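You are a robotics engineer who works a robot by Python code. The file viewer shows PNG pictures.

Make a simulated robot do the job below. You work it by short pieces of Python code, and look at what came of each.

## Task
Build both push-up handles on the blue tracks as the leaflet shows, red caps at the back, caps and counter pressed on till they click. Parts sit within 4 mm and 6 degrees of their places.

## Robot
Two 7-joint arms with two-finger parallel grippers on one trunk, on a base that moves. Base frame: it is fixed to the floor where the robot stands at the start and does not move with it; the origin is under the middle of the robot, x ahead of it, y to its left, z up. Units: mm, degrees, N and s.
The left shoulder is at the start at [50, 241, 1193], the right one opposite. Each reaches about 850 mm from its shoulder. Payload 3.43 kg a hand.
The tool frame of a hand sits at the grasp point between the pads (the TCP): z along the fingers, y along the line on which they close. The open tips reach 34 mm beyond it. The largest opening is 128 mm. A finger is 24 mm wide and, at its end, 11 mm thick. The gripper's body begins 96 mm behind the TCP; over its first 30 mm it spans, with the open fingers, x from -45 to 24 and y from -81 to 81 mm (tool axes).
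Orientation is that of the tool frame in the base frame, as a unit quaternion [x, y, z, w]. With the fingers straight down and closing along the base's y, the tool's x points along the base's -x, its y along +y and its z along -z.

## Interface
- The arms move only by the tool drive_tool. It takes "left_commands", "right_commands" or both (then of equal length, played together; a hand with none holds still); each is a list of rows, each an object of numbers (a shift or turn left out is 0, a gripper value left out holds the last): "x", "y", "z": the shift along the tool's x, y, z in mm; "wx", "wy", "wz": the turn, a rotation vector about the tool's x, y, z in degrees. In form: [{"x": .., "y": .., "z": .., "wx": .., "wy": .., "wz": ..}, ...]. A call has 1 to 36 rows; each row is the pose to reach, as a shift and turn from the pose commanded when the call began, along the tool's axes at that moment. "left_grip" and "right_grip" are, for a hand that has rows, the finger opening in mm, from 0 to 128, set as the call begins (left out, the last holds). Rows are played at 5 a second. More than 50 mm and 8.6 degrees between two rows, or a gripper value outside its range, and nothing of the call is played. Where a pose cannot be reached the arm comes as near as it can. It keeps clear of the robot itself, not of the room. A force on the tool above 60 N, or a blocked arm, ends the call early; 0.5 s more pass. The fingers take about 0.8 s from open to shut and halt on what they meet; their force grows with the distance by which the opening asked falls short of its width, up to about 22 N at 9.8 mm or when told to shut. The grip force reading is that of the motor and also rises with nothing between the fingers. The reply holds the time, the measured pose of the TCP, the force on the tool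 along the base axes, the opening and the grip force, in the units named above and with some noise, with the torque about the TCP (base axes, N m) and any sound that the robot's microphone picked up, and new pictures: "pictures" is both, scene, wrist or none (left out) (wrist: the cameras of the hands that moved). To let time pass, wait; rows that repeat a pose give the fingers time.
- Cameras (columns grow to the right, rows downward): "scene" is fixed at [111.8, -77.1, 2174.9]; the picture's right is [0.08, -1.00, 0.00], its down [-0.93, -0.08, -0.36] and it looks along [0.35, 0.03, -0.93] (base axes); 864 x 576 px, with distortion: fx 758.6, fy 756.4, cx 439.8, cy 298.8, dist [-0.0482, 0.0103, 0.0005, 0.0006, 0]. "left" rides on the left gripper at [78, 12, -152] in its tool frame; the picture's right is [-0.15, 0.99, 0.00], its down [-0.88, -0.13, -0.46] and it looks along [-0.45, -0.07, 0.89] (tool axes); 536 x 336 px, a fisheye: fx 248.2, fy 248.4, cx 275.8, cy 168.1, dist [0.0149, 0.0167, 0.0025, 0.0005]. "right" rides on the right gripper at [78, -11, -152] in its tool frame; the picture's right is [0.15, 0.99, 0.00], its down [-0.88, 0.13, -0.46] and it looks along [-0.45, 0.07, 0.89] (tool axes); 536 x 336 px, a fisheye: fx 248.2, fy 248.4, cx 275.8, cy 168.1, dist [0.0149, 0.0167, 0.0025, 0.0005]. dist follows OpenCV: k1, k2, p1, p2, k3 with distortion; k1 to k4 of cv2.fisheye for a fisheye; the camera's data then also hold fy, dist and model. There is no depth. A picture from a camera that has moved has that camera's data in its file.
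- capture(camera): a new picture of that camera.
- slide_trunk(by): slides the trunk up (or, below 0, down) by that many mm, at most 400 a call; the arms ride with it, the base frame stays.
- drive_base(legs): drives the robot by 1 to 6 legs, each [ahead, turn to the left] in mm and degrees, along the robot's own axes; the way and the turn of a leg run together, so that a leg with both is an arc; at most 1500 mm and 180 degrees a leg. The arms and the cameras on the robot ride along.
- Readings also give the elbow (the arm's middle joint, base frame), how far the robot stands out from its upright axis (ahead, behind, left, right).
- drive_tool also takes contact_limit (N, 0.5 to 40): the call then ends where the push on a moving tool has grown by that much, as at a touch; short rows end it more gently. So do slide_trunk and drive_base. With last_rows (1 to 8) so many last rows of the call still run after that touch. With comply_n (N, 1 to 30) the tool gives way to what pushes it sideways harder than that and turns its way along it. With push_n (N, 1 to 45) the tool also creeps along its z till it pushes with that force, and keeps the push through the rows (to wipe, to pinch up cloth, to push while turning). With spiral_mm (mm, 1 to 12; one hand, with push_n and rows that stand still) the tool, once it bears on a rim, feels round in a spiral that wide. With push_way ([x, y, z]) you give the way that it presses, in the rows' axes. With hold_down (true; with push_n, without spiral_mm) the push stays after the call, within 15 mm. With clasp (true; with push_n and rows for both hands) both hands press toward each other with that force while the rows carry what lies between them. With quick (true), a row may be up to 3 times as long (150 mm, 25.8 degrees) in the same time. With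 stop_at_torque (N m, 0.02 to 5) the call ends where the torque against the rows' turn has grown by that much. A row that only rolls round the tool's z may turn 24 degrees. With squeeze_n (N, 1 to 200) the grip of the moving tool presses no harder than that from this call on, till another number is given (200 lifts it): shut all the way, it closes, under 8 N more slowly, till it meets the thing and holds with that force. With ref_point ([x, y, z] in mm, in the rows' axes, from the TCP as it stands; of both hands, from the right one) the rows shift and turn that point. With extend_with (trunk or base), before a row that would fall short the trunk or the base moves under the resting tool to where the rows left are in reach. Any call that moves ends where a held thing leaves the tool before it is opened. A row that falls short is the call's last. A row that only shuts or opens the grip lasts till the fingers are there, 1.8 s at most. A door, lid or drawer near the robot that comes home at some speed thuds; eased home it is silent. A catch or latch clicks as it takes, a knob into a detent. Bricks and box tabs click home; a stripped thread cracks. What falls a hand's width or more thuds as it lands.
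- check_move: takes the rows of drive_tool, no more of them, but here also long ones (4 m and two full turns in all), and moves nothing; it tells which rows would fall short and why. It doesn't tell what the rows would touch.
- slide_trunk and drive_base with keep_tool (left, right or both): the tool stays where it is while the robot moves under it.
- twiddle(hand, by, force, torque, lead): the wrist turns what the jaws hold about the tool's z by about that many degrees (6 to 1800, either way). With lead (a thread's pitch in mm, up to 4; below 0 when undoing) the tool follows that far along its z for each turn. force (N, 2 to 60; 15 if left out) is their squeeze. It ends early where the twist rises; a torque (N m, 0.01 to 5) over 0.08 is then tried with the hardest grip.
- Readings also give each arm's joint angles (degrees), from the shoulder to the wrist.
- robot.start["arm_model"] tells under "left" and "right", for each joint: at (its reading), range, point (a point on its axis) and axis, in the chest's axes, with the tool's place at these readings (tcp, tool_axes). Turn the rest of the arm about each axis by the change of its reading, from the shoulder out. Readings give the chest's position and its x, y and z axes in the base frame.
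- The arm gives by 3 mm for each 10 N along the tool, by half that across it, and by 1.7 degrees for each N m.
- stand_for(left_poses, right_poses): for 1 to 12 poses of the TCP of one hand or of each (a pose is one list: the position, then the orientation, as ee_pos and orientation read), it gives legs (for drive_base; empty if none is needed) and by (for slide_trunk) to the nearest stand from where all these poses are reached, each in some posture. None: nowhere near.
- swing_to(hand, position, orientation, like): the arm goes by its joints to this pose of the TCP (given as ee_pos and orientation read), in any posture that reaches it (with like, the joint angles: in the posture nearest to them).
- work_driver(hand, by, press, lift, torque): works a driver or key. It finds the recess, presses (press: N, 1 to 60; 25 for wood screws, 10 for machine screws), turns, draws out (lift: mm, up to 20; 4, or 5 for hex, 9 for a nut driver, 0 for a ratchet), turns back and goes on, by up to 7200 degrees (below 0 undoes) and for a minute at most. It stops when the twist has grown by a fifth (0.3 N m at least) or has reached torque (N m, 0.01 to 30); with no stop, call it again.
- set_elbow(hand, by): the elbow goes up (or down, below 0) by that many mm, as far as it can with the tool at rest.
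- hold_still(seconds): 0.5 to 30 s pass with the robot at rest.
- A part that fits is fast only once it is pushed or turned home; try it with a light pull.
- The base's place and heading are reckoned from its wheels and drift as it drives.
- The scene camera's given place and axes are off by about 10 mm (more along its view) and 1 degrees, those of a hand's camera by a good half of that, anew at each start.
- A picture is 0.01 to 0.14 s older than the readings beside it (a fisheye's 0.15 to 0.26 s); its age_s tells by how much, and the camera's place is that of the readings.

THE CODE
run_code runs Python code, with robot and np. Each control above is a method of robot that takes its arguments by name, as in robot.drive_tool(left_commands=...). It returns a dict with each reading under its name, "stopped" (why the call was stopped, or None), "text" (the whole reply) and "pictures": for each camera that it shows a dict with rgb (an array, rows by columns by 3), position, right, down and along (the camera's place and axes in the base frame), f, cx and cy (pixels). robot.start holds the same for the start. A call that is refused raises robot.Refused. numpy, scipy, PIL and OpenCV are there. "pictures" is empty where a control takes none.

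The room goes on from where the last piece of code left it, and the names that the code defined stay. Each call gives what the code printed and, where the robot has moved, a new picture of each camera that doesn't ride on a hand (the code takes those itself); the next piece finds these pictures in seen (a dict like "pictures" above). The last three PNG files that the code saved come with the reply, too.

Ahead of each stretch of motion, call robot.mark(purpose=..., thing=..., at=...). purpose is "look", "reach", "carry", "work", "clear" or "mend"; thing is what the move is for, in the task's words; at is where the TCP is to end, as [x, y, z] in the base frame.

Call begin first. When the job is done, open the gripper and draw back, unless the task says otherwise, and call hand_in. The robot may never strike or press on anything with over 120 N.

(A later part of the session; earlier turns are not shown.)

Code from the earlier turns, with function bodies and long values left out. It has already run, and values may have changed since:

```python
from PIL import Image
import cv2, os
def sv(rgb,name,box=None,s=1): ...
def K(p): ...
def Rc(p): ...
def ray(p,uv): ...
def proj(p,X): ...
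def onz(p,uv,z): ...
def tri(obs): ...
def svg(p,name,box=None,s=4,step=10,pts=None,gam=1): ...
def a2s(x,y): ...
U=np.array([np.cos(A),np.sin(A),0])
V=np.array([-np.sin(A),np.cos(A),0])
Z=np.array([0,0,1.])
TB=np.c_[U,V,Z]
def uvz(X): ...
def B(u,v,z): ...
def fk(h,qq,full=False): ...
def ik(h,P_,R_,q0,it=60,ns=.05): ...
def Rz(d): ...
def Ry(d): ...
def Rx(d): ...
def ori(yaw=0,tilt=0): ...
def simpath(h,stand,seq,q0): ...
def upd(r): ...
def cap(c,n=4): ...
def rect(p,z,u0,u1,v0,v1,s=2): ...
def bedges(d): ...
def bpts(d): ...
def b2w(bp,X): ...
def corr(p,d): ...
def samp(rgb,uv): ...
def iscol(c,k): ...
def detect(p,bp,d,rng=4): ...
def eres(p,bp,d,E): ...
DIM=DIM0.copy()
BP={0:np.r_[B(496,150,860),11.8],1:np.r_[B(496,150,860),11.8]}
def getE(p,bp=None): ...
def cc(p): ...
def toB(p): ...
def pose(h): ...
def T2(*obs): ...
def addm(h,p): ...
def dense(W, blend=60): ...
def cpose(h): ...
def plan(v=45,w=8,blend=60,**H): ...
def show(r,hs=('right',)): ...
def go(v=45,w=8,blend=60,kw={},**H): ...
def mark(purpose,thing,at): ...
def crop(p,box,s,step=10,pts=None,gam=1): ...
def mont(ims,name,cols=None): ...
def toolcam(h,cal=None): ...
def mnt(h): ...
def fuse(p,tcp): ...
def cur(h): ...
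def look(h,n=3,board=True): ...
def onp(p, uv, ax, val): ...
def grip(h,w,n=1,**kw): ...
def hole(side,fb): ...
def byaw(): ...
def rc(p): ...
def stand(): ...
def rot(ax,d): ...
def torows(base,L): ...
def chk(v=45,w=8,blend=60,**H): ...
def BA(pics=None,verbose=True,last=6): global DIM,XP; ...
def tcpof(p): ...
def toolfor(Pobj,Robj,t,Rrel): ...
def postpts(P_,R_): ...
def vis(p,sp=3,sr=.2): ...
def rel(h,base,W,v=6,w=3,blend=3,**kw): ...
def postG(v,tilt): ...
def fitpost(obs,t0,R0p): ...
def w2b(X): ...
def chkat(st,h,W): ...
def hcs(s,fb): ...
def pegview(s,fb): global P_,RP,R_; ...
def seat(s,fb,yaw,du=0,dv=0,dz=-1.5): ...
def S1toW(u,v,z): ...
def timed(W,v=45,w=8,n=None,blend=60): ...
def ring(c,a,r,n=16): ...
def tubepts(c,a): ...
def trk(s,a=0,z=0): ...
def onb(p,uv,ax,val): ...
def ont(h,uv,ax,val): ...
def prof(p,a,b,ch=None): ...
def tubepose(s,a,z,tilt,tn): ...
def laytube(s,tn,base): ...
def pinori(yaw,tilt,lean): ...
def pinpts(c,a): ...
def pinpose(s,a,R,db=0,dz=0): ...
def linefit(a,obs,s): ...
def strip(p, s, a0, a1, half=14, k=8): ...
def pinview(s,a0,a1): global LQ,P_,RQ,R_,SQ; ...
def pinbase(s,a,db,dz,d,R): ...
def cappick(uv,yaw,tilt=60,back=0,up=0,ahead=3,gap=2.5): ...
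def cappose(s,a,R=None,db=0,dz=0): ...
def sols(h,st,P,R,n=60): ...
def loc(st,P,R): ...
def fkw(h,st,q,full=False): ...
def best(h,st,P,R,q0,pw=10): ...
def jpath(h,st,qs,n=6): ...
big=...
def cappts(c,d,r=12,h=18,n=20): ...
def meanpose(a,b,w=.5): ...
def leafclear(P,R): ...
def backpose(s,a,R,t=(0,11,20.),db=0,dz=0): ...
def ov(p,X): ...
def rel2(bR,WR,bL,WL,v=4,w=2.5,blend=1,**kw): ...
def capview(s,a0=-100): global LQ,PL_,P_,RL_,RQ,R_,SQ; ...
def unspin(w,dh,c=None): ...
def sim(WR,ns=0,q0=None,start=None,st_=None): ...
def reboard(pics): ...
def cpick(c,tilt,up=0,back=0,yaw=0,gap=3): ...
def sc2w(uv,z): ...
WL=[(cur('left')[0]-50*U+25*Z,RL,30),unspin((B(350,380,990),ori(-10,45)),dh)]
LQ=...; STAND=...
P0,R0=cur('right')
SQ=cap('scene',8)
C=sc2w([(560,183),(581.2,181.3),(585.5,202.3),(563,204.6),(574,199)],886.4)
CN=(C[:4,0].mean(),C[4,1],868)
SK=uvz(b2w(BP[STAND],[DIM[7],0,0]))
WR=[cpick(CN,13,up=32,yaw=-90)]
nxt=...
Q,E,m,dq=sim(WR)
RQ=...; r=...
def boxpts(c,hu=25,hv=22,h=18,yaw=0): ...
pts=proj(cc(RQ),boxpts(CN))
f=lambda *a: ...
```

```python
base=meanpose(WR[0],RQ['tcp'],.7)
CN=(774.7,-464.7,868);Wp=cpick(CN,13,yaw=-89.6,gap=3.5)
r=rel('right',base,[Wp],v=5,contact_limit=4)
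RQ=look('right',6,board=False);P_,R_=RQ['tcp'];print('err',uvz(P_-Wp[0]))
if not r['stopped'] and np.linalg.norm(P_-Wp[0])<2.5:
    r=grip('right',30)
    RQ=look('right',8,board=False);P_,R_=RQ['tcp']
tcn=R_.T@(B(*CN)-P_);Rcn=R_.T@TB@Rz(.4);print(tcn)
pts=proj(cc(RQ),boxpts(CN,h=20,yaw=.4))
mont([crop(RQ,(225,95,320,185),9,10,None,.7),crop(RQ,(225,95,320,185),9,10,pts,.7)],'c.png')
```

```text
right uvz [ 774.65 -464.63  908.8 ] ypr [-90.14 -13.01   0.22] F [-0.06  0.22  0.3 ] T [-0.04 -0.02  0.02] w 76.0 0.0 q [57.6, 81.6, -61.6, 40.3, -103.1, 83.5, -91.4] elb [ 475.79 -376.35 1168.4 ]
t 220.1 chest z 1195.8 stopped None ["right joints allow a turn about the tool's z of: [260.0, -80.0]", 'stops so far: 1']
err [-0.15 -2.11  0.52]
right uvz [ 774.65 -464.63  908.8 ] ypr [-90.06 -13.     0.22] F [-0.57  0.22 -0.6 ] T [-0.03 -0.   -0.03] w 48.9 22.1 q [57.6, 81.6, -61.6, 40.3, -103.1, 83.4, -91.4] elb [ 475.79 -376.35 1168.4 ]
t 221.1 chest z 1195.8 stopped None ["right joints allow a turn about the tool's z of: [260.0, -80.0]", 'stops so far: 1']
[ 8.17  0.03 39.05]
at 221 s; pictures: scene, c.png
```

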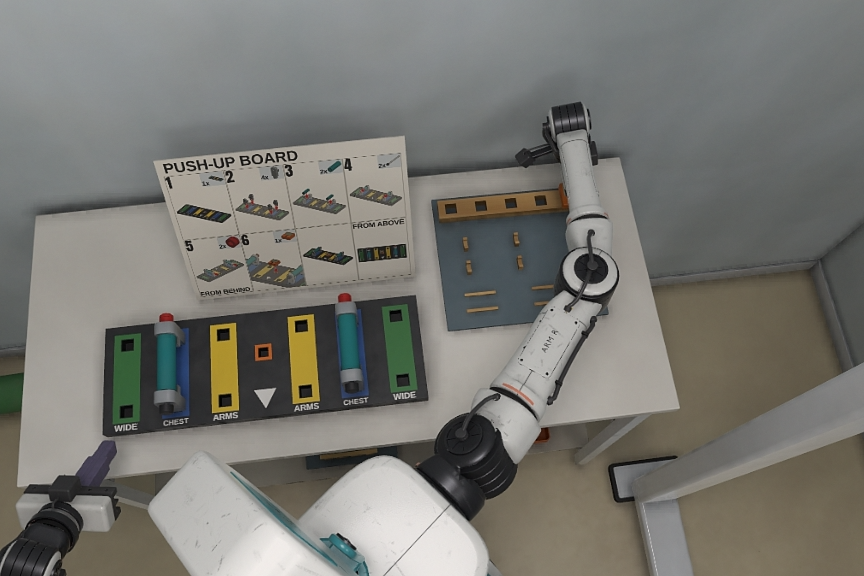

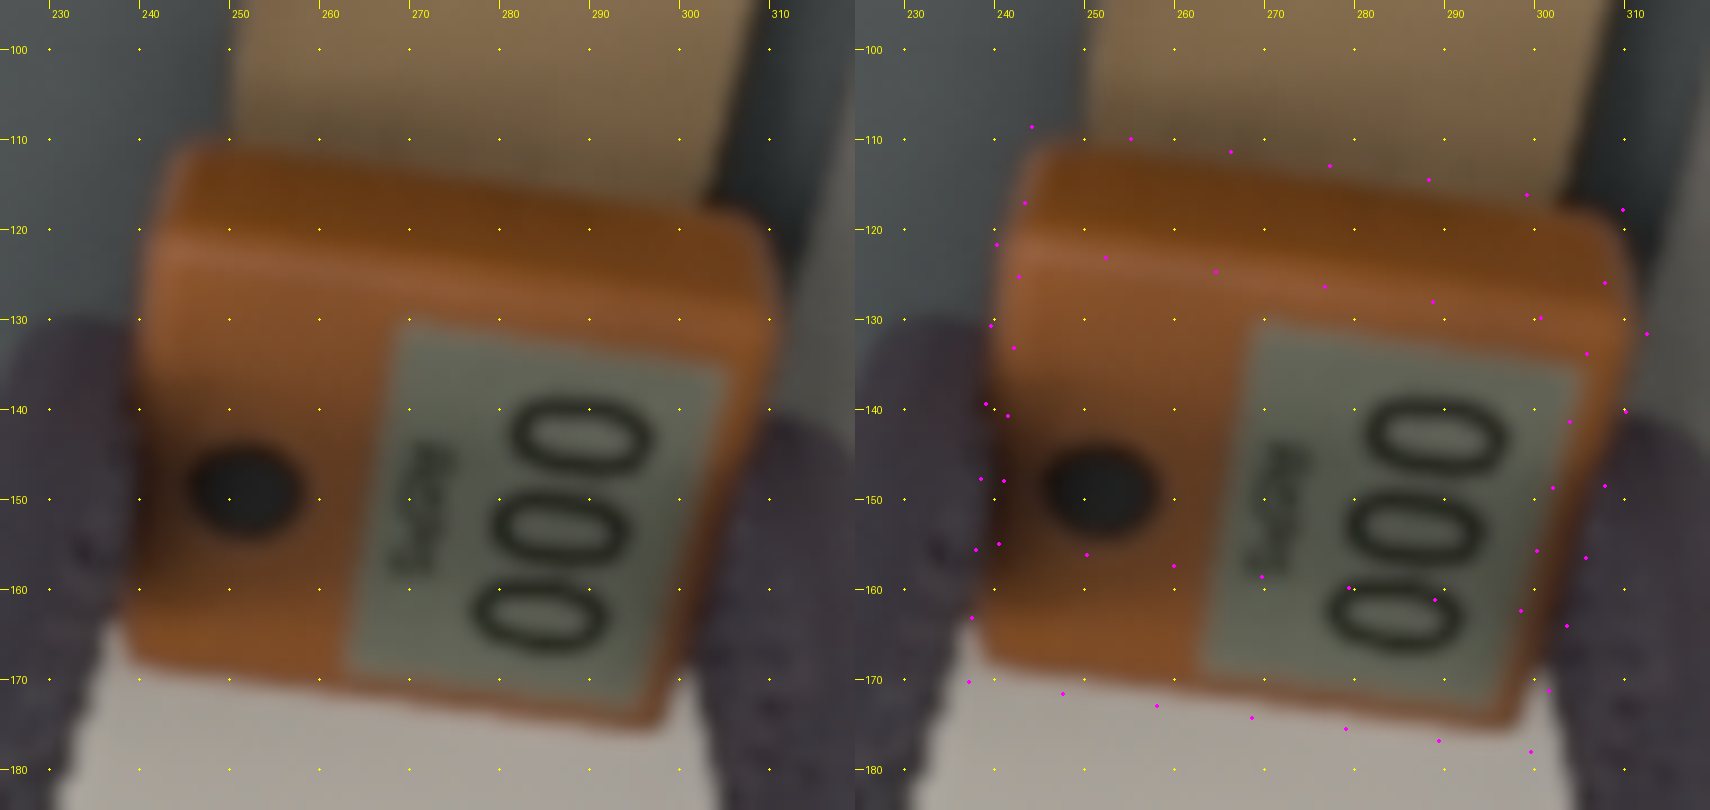

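```python
CN=(774.7,-464.4,868);tcn=R_.T@(B(*CN)-P_)*[1,0,1];Rcn=ori(-90,13).T@TB;RCN=RQ
def cnpose(z,da=0,db=0,yaw=0): return toolfor(b2w(BP[STAND],[DIM[7]+da,db,z]),Rz(BP[STAND][3]+yaw),tcn,Rcn)
P0,R0=cur('right');st=stand();Rg=cnpose(0)[1]
WR=[(P0+50*Z,R0,18),(B(590,-200,1022),Rg,100),(B(522,95,1022),Rg,50),cnpose(26)]
Q,E,m,dq=sim(WR+[cnpose(-4)]);print(np.round(Q[-1]),round(E),round(m),round(dq));L=timed([(P0,R0)]+WR,36,6);print([leafclear(*w) for w in L])
print([np.round(w2b(p+R@tcn)[1:]).astype(int).tolist() for p,R in L])
if chk(v=36,w=6,right=WR+[cnpose(-4)]):
    mark('carry','counter',cnpose(0)[0])
    r=go(v=36,w=6,right=WR)
    RQ=look('right',8);LQ=look('left',12);P_,R_=vis(RQ,1.5,.15);vis(LQ)
    print('counter',w2b(P_+R_@tcn),'read',w2b(RQ['tcp'][0]+RQ['tcp'][1]@tcn));big(RQ,'r.png')
    mont([crop(LQ,(135,135,195,195),14,10,None,.6)],'c.png')
```

```text
[  67.   24.  -67.   83. -112.  112.    3.] 0 0 20
[None, None, None, None, None, None, None, None, None, None, 87, 99, 106, 115, 122, 129, 135, 142, 149, 151, 145, 133, 123, 119, 117, 116, 116]
[[-621, 16], [-620, 43], [-596, 58], [-568, 65], [-541, 71], [-513, 78], [-485, 85], [-457, 92], [-429, 98], [-400, 104], [-370, 109], [-339, 112], [-307, 115], [-273, 116], [-240, 116], [-206, 116], [-173, 116], [-139, 116], [-105, 116], [-73, 109], [-45, 90], [-24, 62], [-11, 42], [-4, 32], [-1, 28], [0, 26], [0, 26]]
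27 every row is in reach
right uvz [517.77 154.18 931.3 ] ypr [-89.64 -13.16   0.15] F [-0.47 -0.31  0.  ] T [-0.02 -0.01  0.02] w 48.9 21.7 q [91.4, 26.3, -98.2, 84.4, -86.5, 95.7, 6.9] elb [ 535.78  -88.74 1201.2 ]
t 226.9 chest z 1195.8 stopped None ["right joints allow a turn about the tool's z of: [160.0, -170.0]", 'stops so far: 1']
(107, 104, np.float64(0.207), array([ 0.34, -2.35, -0.88, -0.17,  0.04, -0.3 ,  0.3 ]))
(210, 199, np.float64(0.169), array([ 0.71, -1.15, -0.38, -0.09,  0.13,  0.01,  0.33]))
vis-read [ 0.    1.97 -0.45] [-0.15  0.07  0.23]
vis-read [-0.36  1.3  -0.61] [ 0.03 -0.11  0.1 ]
counter [17.9   1.33 24.61] read [17.93 -0.53 25.06]
at 227 s; pictures: scene, r.png, c.png
```

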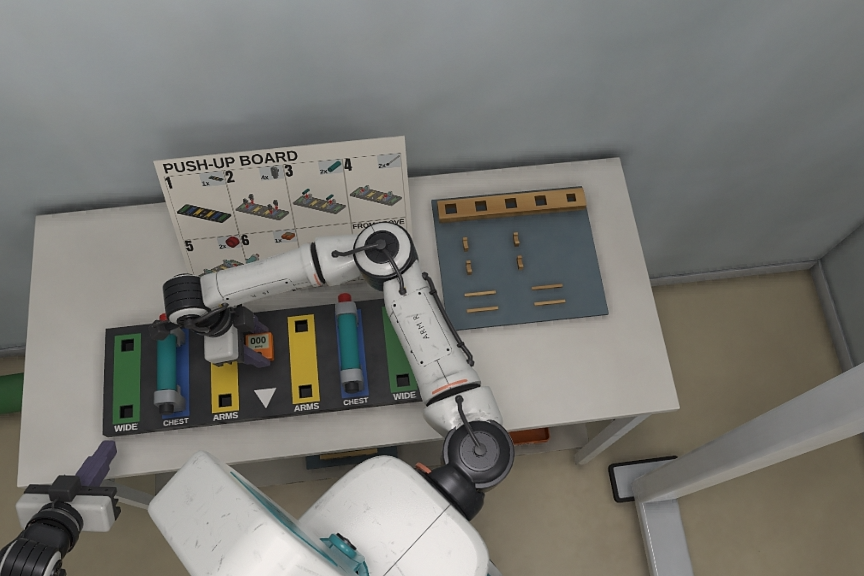

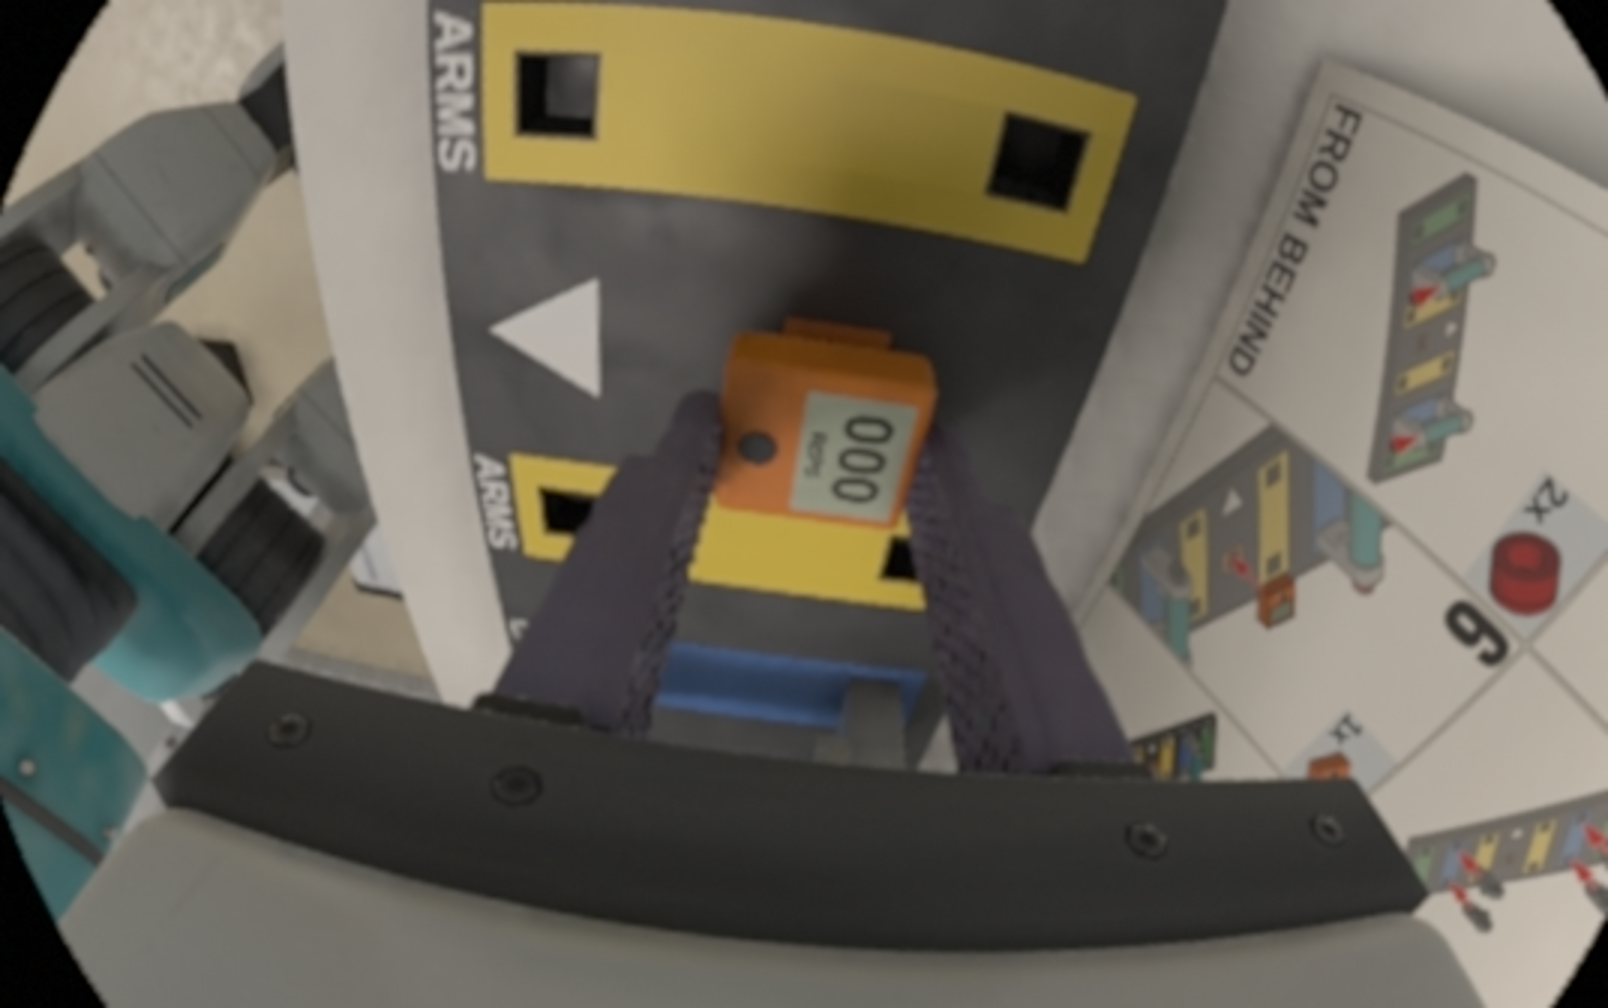

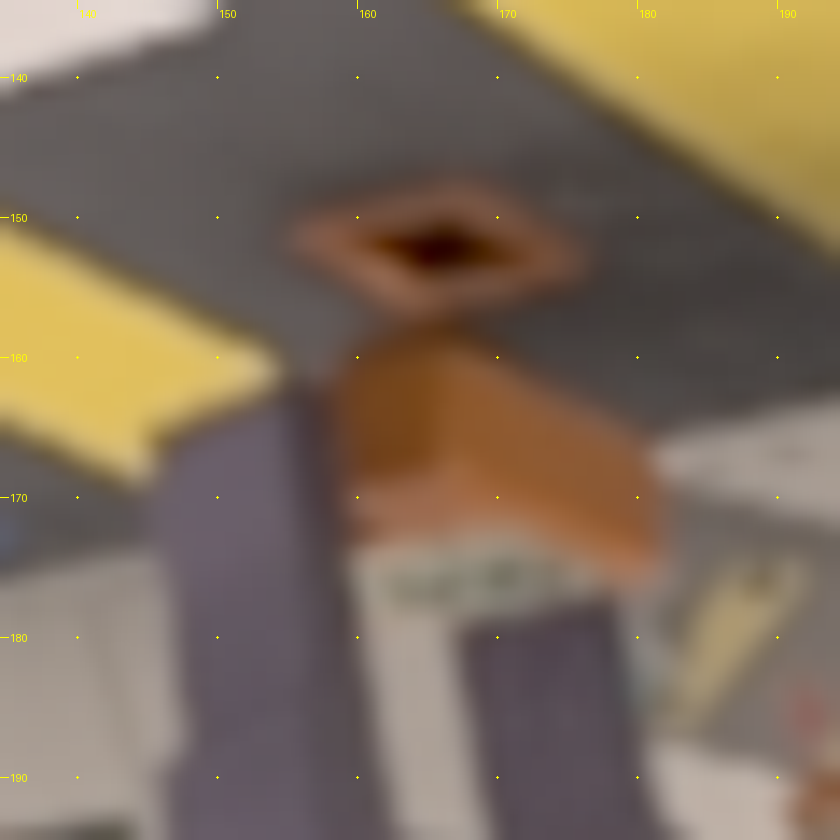

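```python
SQ=cap('scene',12);SQ['stand']=0
def topview(p,c,z,hu,hv,k=8,board=False):
    uu,vv=np.meshgrid(np.arange(hu,-hu,-1/k),np.arange(hv,-hv,-1/k),indexing='ij')
    X=np.c_[uu.ravel()+c[0],vv.ravel()+c[1],np.full(uu.size,z)]
    if not board: X=w2b(X@TB.T)
    m=proj(toB(p),X).reshape(uu.shape+(2,)).astype(np.float32);im=cv2.remap(np.asarray(p['rgb']).astype(np.float32),m[...,0],m[...,1],cv2.INTER_CUBIC)
    return im,uu+c[0],vv+c[1]
im,uu,vv=topview(SQ,(775,-400),868,30,100)
g=im[...,0]
for v0 in (-343,-403,-464):
    k=(np.abs(uu-775)<15)&(np.abs(vv-v0)<16);ref=np.median(g[(np.abs(uu-775)<15)&(np.abs(vv-v0-25)<5)]);m=k&(g<ref*.76)
    print(v0,uu[m].mean().round(2),vv[m].mean().round(2),np.sqrt(m.sum()/64).round(1))
i1=Image.fromarray(np.clip(im,0,255).astype(np.uint8))
def cnbox(P,R,h=18): return w2b(P+R@tcn+(boxpts((0,0,0),h=h)@TB)@(R@Rcn).T)
sock=np.array([[DIM[7]+x*q,y*q,0] for q in (9,15) for x,y in ((1,1),(1,-1),(-1,1),(-1,-1),(0,1),(0,-1),(1,0),(-1,0))])
X=np.r_[cnbox(P_,R_),sock]
mont([crop(LQ,(140,140,190,185),16,10,ov(LQ,X),.6),crop(RQ,(230,95,320,180),8.5,10,ov(RQ,X),.6)],'c.png');i1.save('c2.png')
```

```text
-343 775.3 -342.0 22.6
-403 775.23 -401.91 22.7
-464 775.43 -463.91 18.4
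at 227 s; pictures: c.png, c2.png
```

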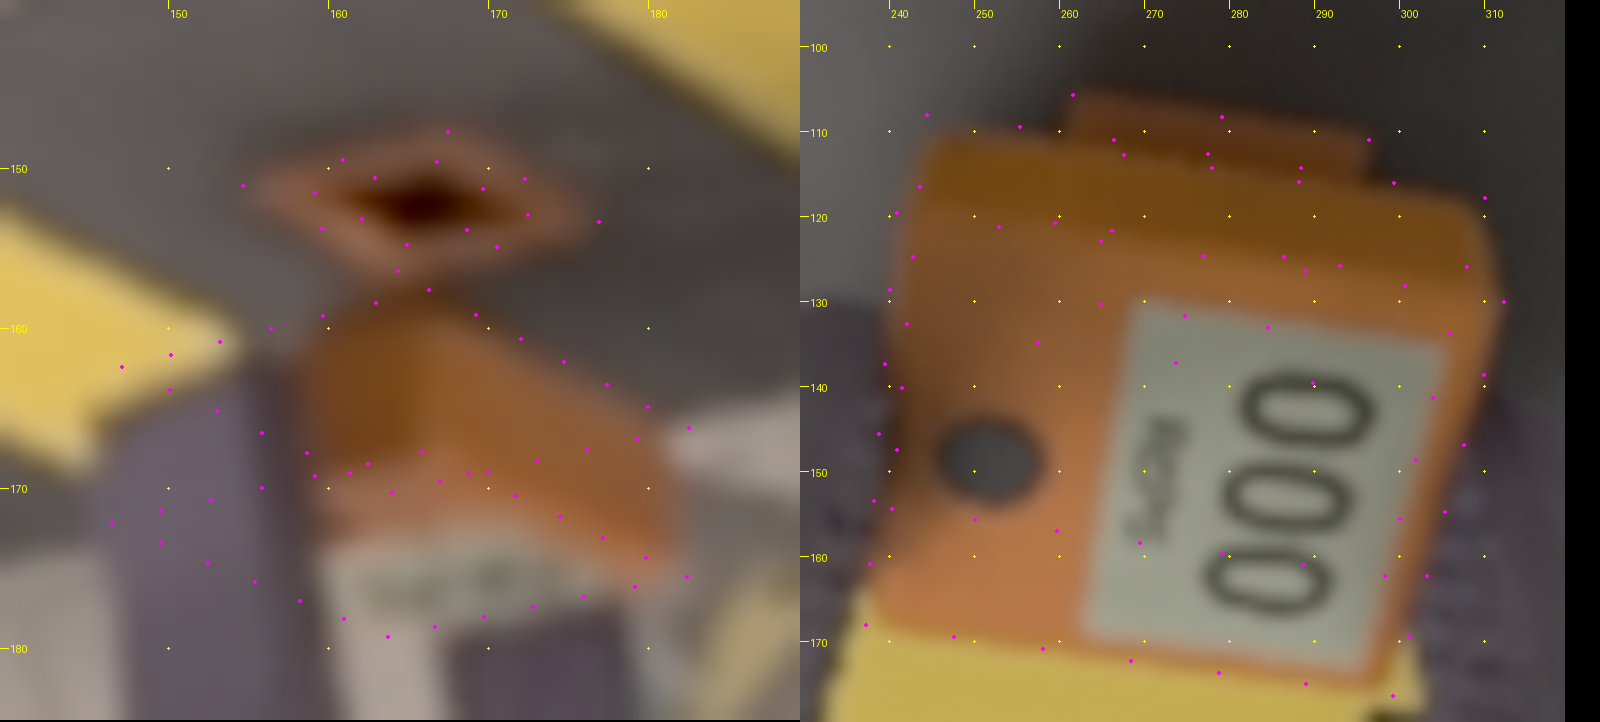

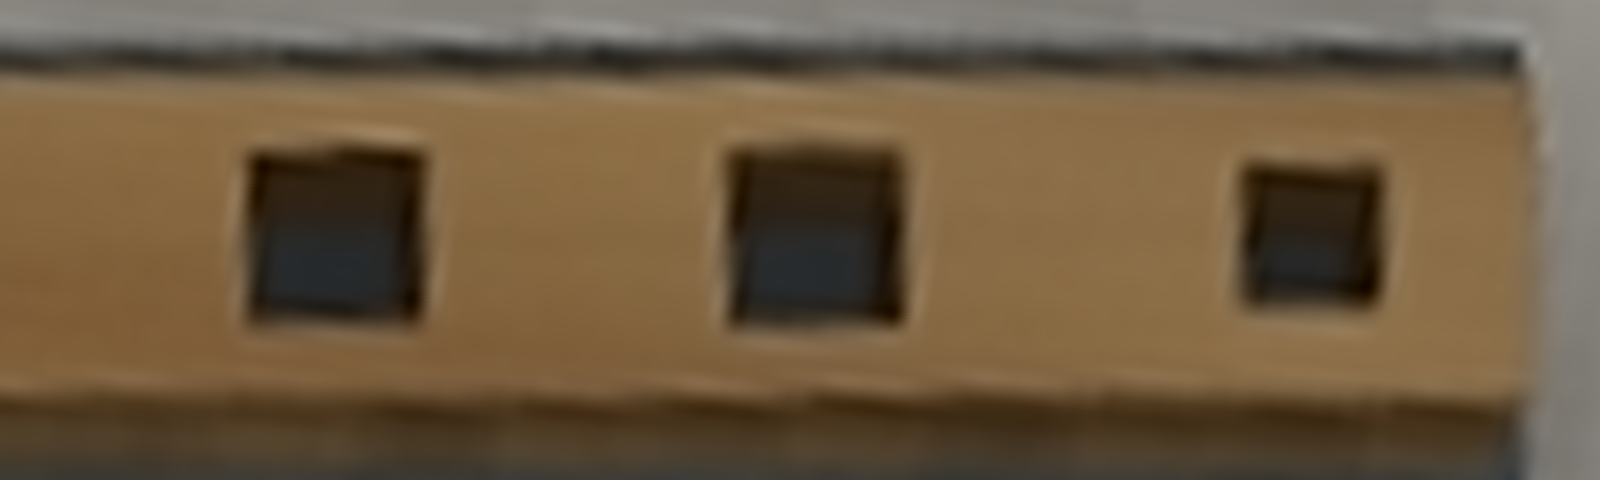

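```python
mark('work','counter',cnpose(0)[0])
Rm=meanpose((P_,R_),RQ['tcp'],.4)[1]
base=(b2w(BP[STAND],[18.1,.9,24.8])-Rm@tcn,Rm)
r=rel('right',base,[cnpose(20.5),cnpose(0)],v=3.5,blend=2,contact_limit=4)
def cnview():
    global RQ,LQ,P_,R_
    RQ=look('right',8);LQ=look('left',12);P_,R_=vis(RQ,1.5,.15);vis(LQ)
    print('counter',w2b(P_+R_@tcn),'read',w2b(RQ['tcp'][0]+RQ['tcp'][1]@tcn))
    X=cnbox(*cnpose(0))
    mont([crop(LQ,(140,135,190,180),16,10,ov(LQ,X),.6),crop(RQ,(230,95,320,180),8.5,10,ov(RQ,X),.6)],'c.png')
cnview()
```

```text
right uvz [520.51 153.6  906.5 ] ypr [-89.4  -12.74   0.09] F [-0.26  1.69  1.9 ] T [ 0.08 -0.01  0.01] w 48.9 22.5 q [89.1, 26.7, -99.1, 84.2, -88.5, 92.9, 6.6] elb [ 537.61  -90.25 1189.7 ]
t 229.1 chest z 1195.8 stopped None ["right joints allow a turn about the tool's z of: [160.0, -170.0]", 'stops so far: 1']
(107, 102, np.float64(0.238), array([-1.05, -0.56, -0.78,  0.03,  0.14, -0.1 ,  0.32]))
(204, 193, np.float64(0.177), array([ 0.82, -0.89, -0.45, -0.05,  0.11,  0.01,  0.34]))
vis-read [-0.76  0.89  0.16] [ 0.03 -0.01  0.16]
vis-read [-0.38  1.28 -0.53] [ 0.04 -0.09  0.1 ]
counter [20.17  0.21  0.65] read [20.92 -0.7   0.49]
at 229 s; pictures: scene, c.png
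```

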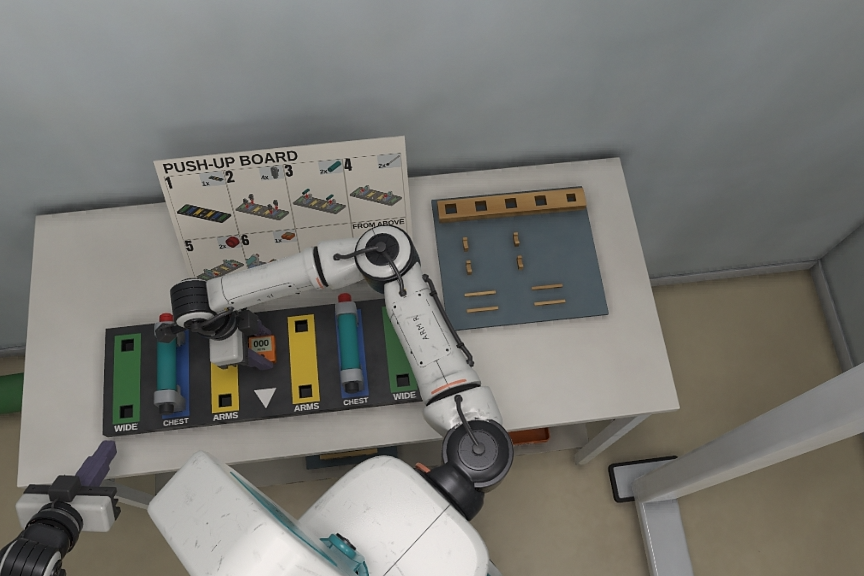

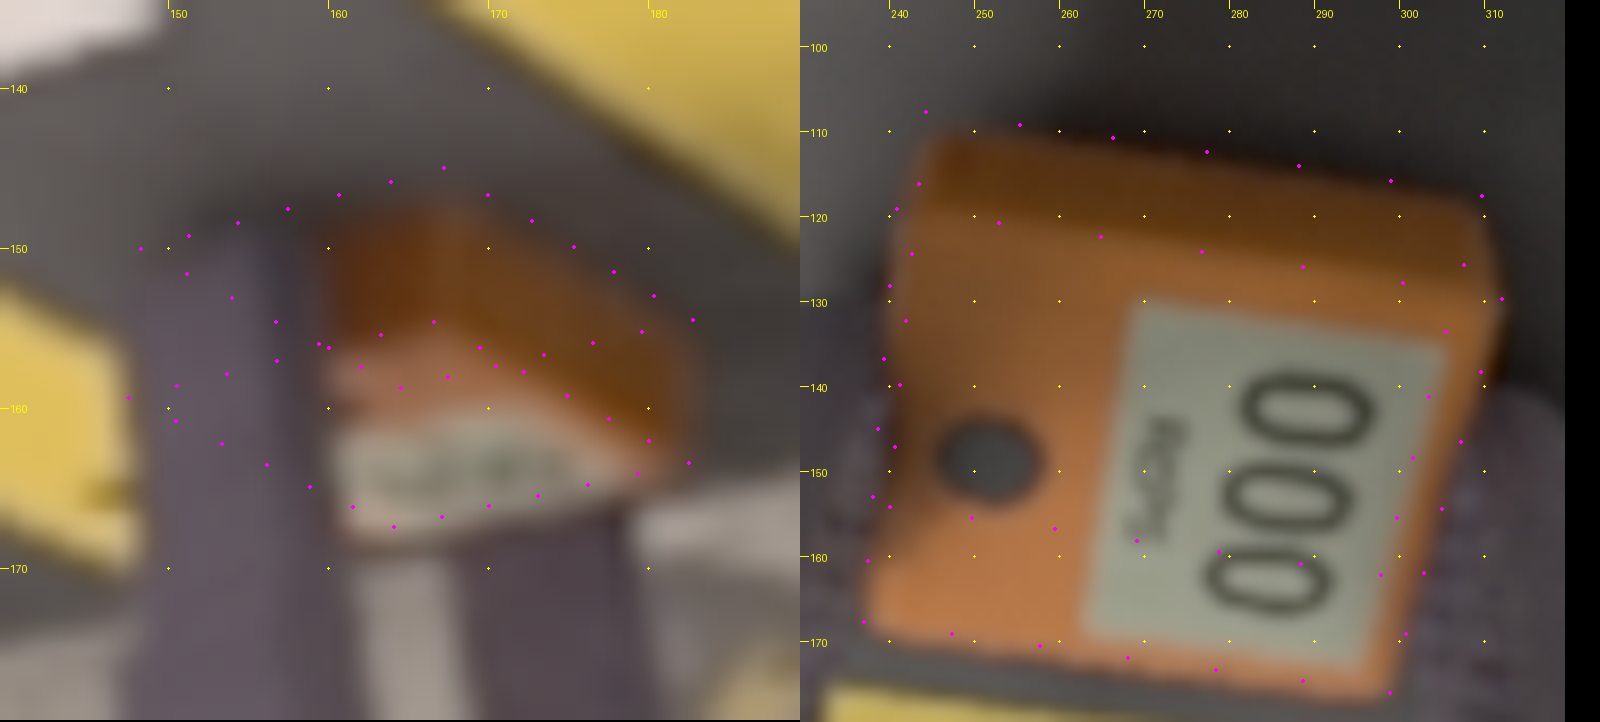

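```python
r=rel('right',cnpose(0),[cnpose(-4,db=.5)],v=1.5,contact_limit=14)
cnview()
```

```text
right uvz [519.91 154.65 906.  ] ypr [-89.5  -12.86   0.33] F [2.69 0.66 9.2 ] T [-0.13 -0.2   0.  ] w 48.9 22.1 q [88.9, 26.3, -99.2, 83.7, -88.7, 93.0, 6.5] elb [ 534.5   -91.43 1185.2 ]
t 230.4 chest z 1195.9 stopped None ["right joints allow a turn about the tool's z of: [160.0, -170.0]", 'heard: snap', 'stops so far: 1']
(110, 103, np.float64(0.225), array([-0.1 , -1.88, -0.14, -0.12,  0.05, -0.2 ,  0.27]))
(204, 190, np.float64(0.158), array([ 0.52, -0.67, -0.83, -0.05,  0.11, -0.  ,  0.33]))
vis-read [-0.21  1.24 -0.83] [-0.09  0.05  0.18]
vis-read [-0.8   1.01 -0.25] [ 0.02 -0.11  0.11]
counter [20.01  0.65 -1.04] read [20.25 -0.53 -0.21]
at 230 s; pictures: scene, c.png
```

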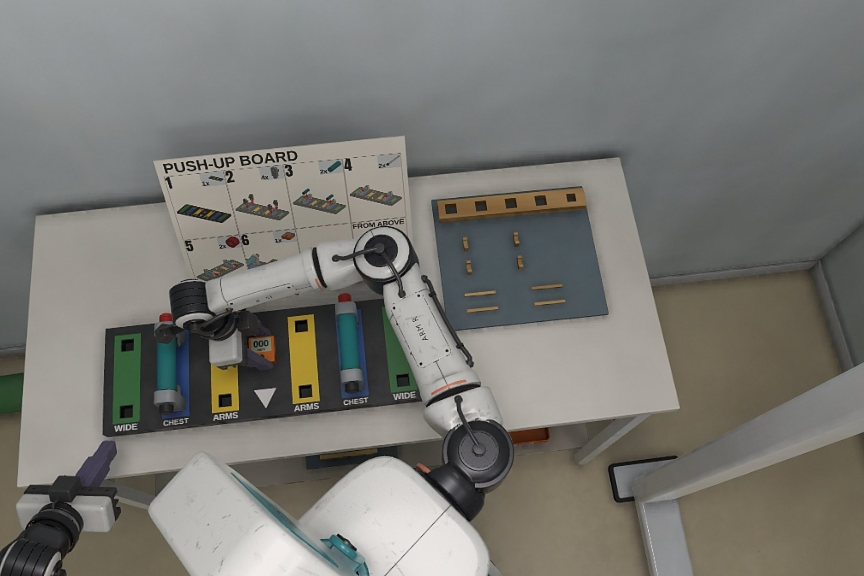

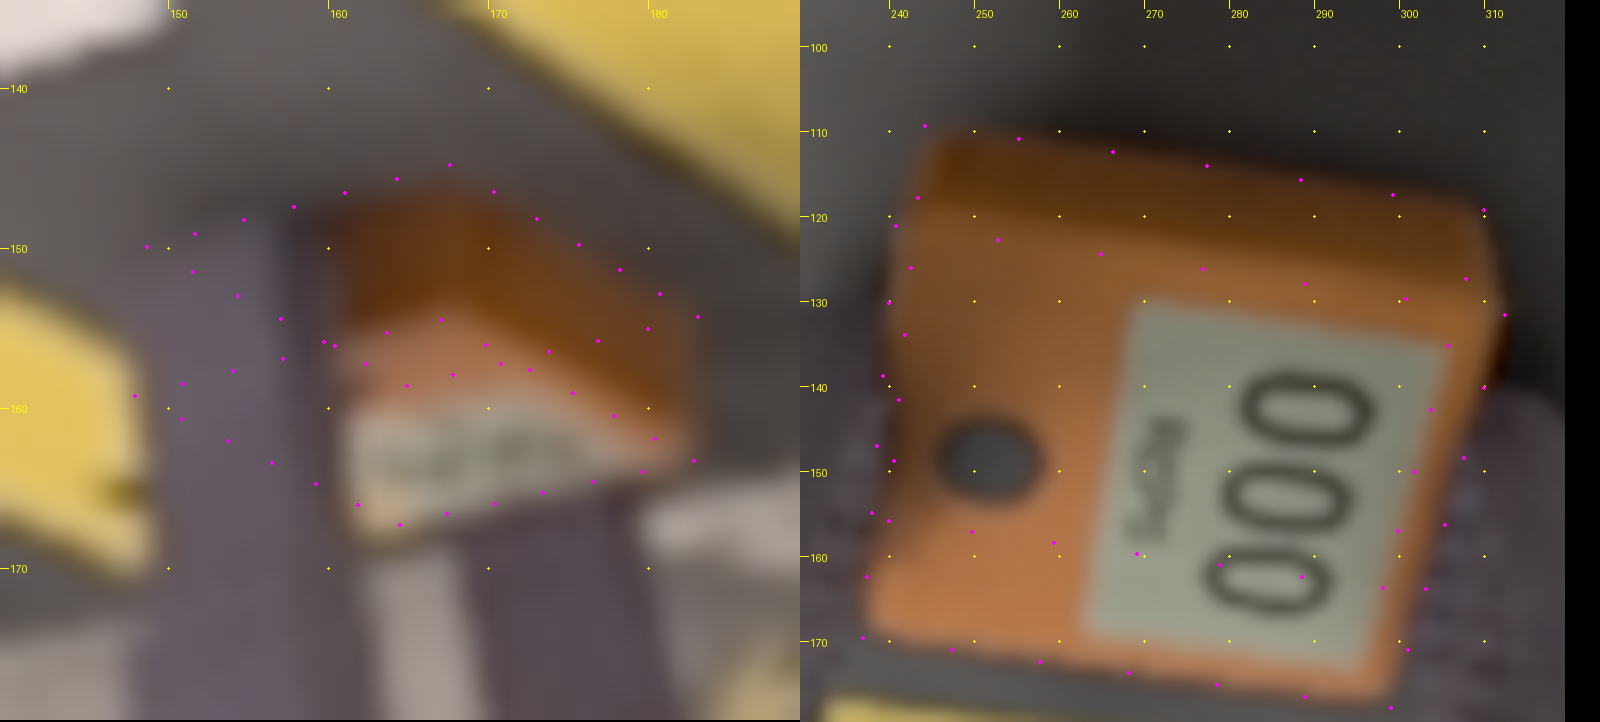

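```python
r=rel('right',cnpose(-4),[cnpose(0.3,da=.3)],v=2.5)
print(r['text'][:0]);cnview()
```

```text
right uvz [519.93 154.75 906.  ] ypr [-89.49 -12.93   0.24] F [-1.41  0.09 -0.4 ] T [ 0.01 -0.32 -0.05] w 48.9 22.0 q [89.0, 26.3, -99.2, 83.7, -88.6, 93.1, 6.6] elb [ 534.5   -91.43 1185.2 ]
t 231.3 chest z 1195.7 stopped None ["right joints allow a turn about the tool's z of: [160.0, -170.0]", 'stops so far: 1']

(110, 101, np.float64(0.216), array([-0.25, -1.72, -0.08, -0.07,  0.08, -0.14,  0.27]))
(209, 194, np.float64(0.163), array([ 0.63, -0.87, -0.51, -0.04,  0.1 ,  0.02,  0.32]))
vis-read [-0.24  1.12 -0.88] [-0.04  0.    0.18]
vis-read [-0.62  1.08 -0.56] [ 0.04 -0.11  0.1 ]
counter [20.01  0.6  -1.09] read [20.24 -0.49 -0.21]
at 231 s; pictures: scene, c.png
```

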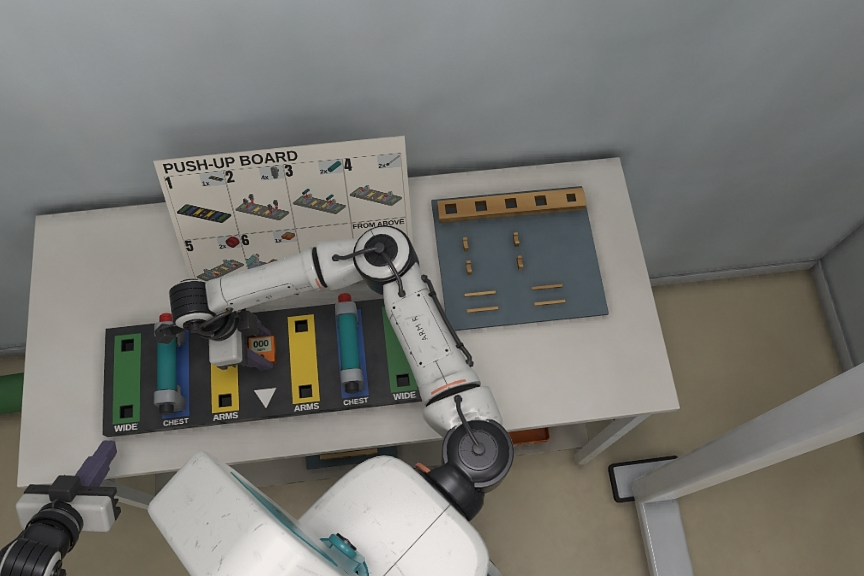

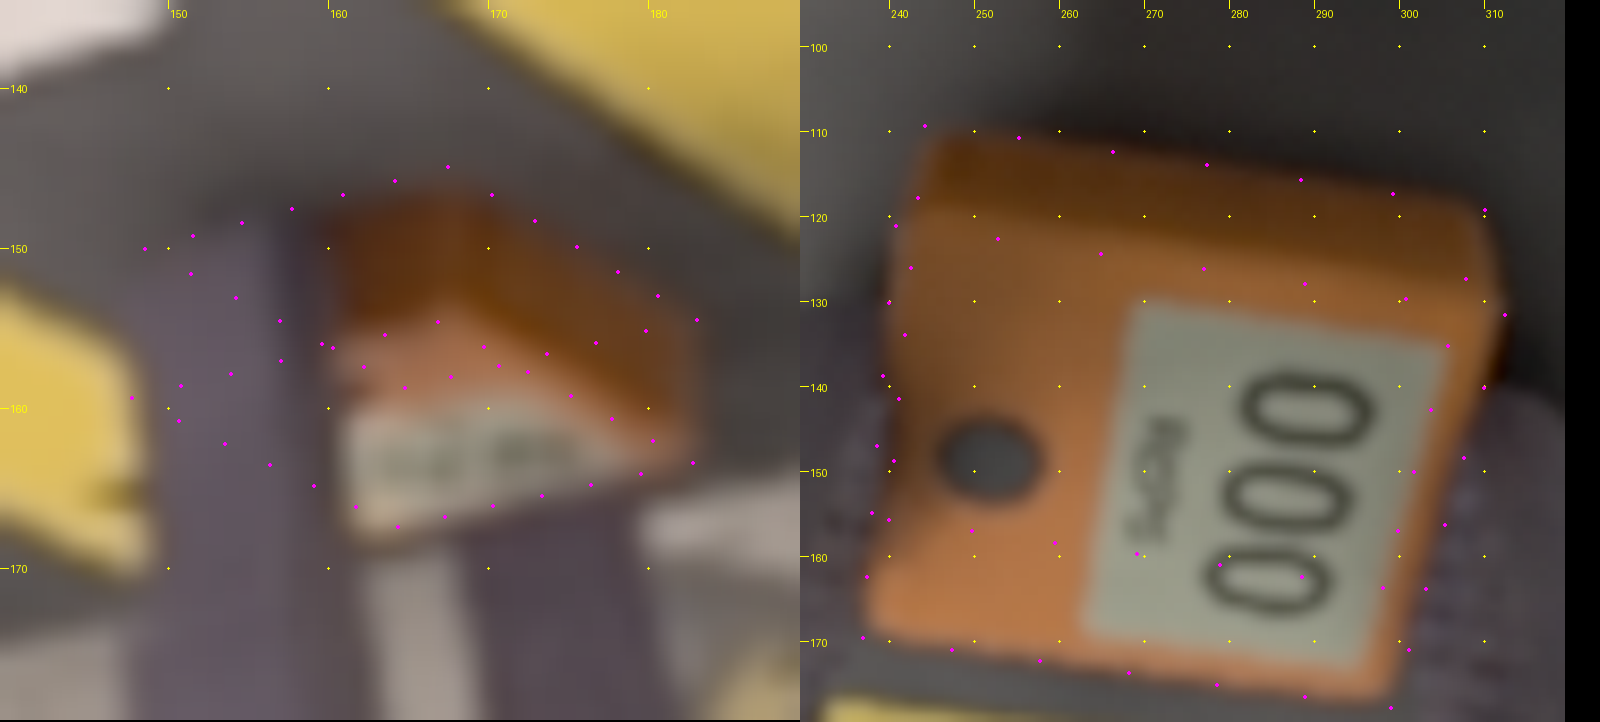

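```python
r=rel('right',cnpose(0),[cnpose(1.8,da=-.2)],v=2.5)
cnview()
P0,R0=cur('right');PL0,RL0=cur('left');st=stand()
for tgt,R in (((400,-30,1080),ori(-50,10)),((420,60,1100),ori(-60,10)),((380,110,1090),ori(-40,10)),((380,110,1090),ori(-10,15))):
    WR=[(P0+70*Z,R0,35),(B(*tgt),R)];WL=[(PL0-45*U+25*V+45*Z,RL0)]
    chk(v=30,w=6,right=WR,left=WL);Q,E,m,dq=sim(WR,.01);print(np.round(Q[-1]),round(m))
```

```text
right uvz [519.93 154.75 906.  ] ypr [-89.49 -12.77   0.26] F [-0.62  0.44 -3.4 ] T [-0.04 -0.28 -0.07] w 48.9 21.6 q [89.0, 26.3, -99.2, 83.8, -88.6, 93.1, 6.6] elb [ 534.5   -91.43 1185.2 ]
t 232.0 chest z 1195.8 stopped None ["right joints allow a turn about the tool's z of: [160.0, -170.0]", 'stops so far: 1']
(111, 104, np.float64(0.224), array([-0.14, -1.8 , -0.13, -0.11,  0.06, -0.15,  0.27]))
(207, 194, np.float64(0.179), array([ 0.72, -1.26, -0.45, -0.09,  0.13,  0.01,  0.33]))
vis-read [-0.24  1.16 -0.82] [-0.09  0.01  0.16]
vis-read [-0.52  1.31 -0.74] [ 0.02 -0.13  0.11]
counter [19.99  0.64 -1.05] read [20.22 -0.46 -0.23]
15 every row is in reach
[126.  55. -99. 138. -62.  99.  -9.] 6
13 every row is in reach
[123.  39. -99. 118. -63.  99.  -3.] 15
15 every row is in reach
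[119.  28. -96. 116. -66.  96. -14.] 17
20 every row is in reach
[122.  27. -96. 121. -70.  95. -39.] 18
at 232 s; pictures: scene, c.png
```

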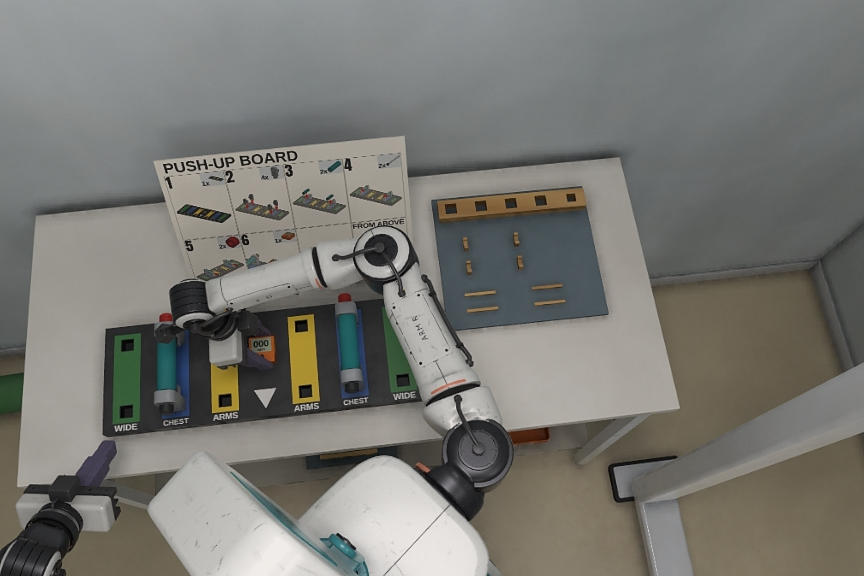

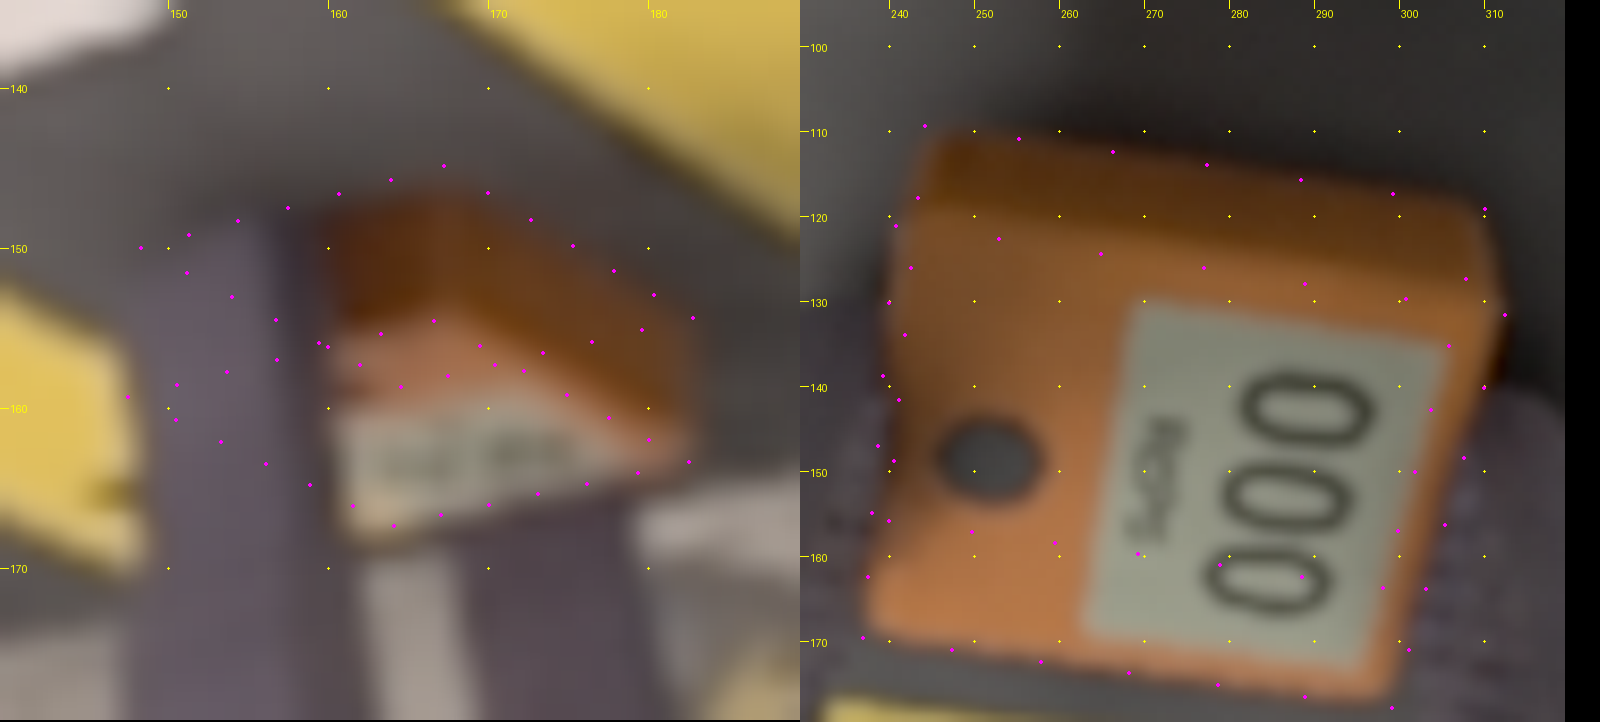

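```python
WR=[(P0+70*Z,R0,35),(B(385,110,1090),ori(-50,10))];WL=[(PL0-45*U+25*V+45*Z,RL0)]
if chk(v=30,w=6,right=WR,left=WL):
    mark('clear','counter',WR[-1][0])
    grip('right',80)
    r=go(v=30,w=6,kw=dict(left_grip=80),right=WR,left=WL)
    RQ=look('right',8);LQ=look('left',8);vis(RQ,3,.4);vis(LQ,3,.4);SQ=cap('scene',10);SQ['stand']=0
    big(LQ,'l.png');big(RQ,'r.png')
    mont([strip(SQ,1,-100,120,22,7),strip(SQ,-1,-100,120,22,7),strip(LQ,-1,-100,120,22,7),strip(RQ,-1,-100,120,22,7)],'c2.png',1)
```

```text
14 every row is in reach
right uvz [519.7  154.59 907.3 ] ypr [-89.28 -12.81  -0.18] F [-0.71 -0.46  0.2 ] T [ 0.03 -0.01  0.02] w 80.0 0.1 q [89.0, 26.4, -99.0, 83.5, -88.3, 93.2, 6.1] elb [ 535.94  -87.45 1188.2 ]
t 232.8 chest z 1195.8 stopped None ["right joints allow a turn about the tool's z of: [160.0, -170.0]", 'stops so far: 1']
right uvz [ 385.22  109.95 1091.  ] ypr [-49.9  -10.24  -0.11] F [ 0.15 -0.24  0.5 ] T [-0.01  0.06  0.05] w 80.0 0.0 q [113.5, 27.8, -90.1, 114.0, -67.2, 101.6, -4.0] elb [ 518.53 -112.62 1309.5 ]
left uvz [ 285.09  418.44 1033.6 ] ypr [ -7.33 -45.06  -0.62] F [-0.22 -0.06 -0.1 ] T [-0.01 -0.02 -0.01] w 79.5 0.1 q [90.8, 74.5, -89.5, 125.7, 87.5, -46.0, 5.4] elb [-176.79  485.82 1195.  ]
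t 235.8 chest z 1195.6 stopped None ["left joints allow a turn about the tool's z of: [170.0, -160.0]", "right joints allow a turn about the tool's z of: [210.0, -170.0]", 'stops so far: 1']
(239, 228, np.float64(0.154), array([0.82, 0.28, 0.97, 0.04, 0.04, 0.07, 0.34]))
(220, 205, np.float64(0.149), array([ 0.58, -0.73, -0.3 , -0.17,  0.16,  0.02,  0.33]))
vis-read [ 0.91  0.22 -0.8 ] [ 0.08 -0.06 -0.03]
vis-read [-0.35  1.03 -0.01] [ 0.03 -0.19  0.15]
at 236 s; pictures: scene, l.png, r.png, c2.png
```

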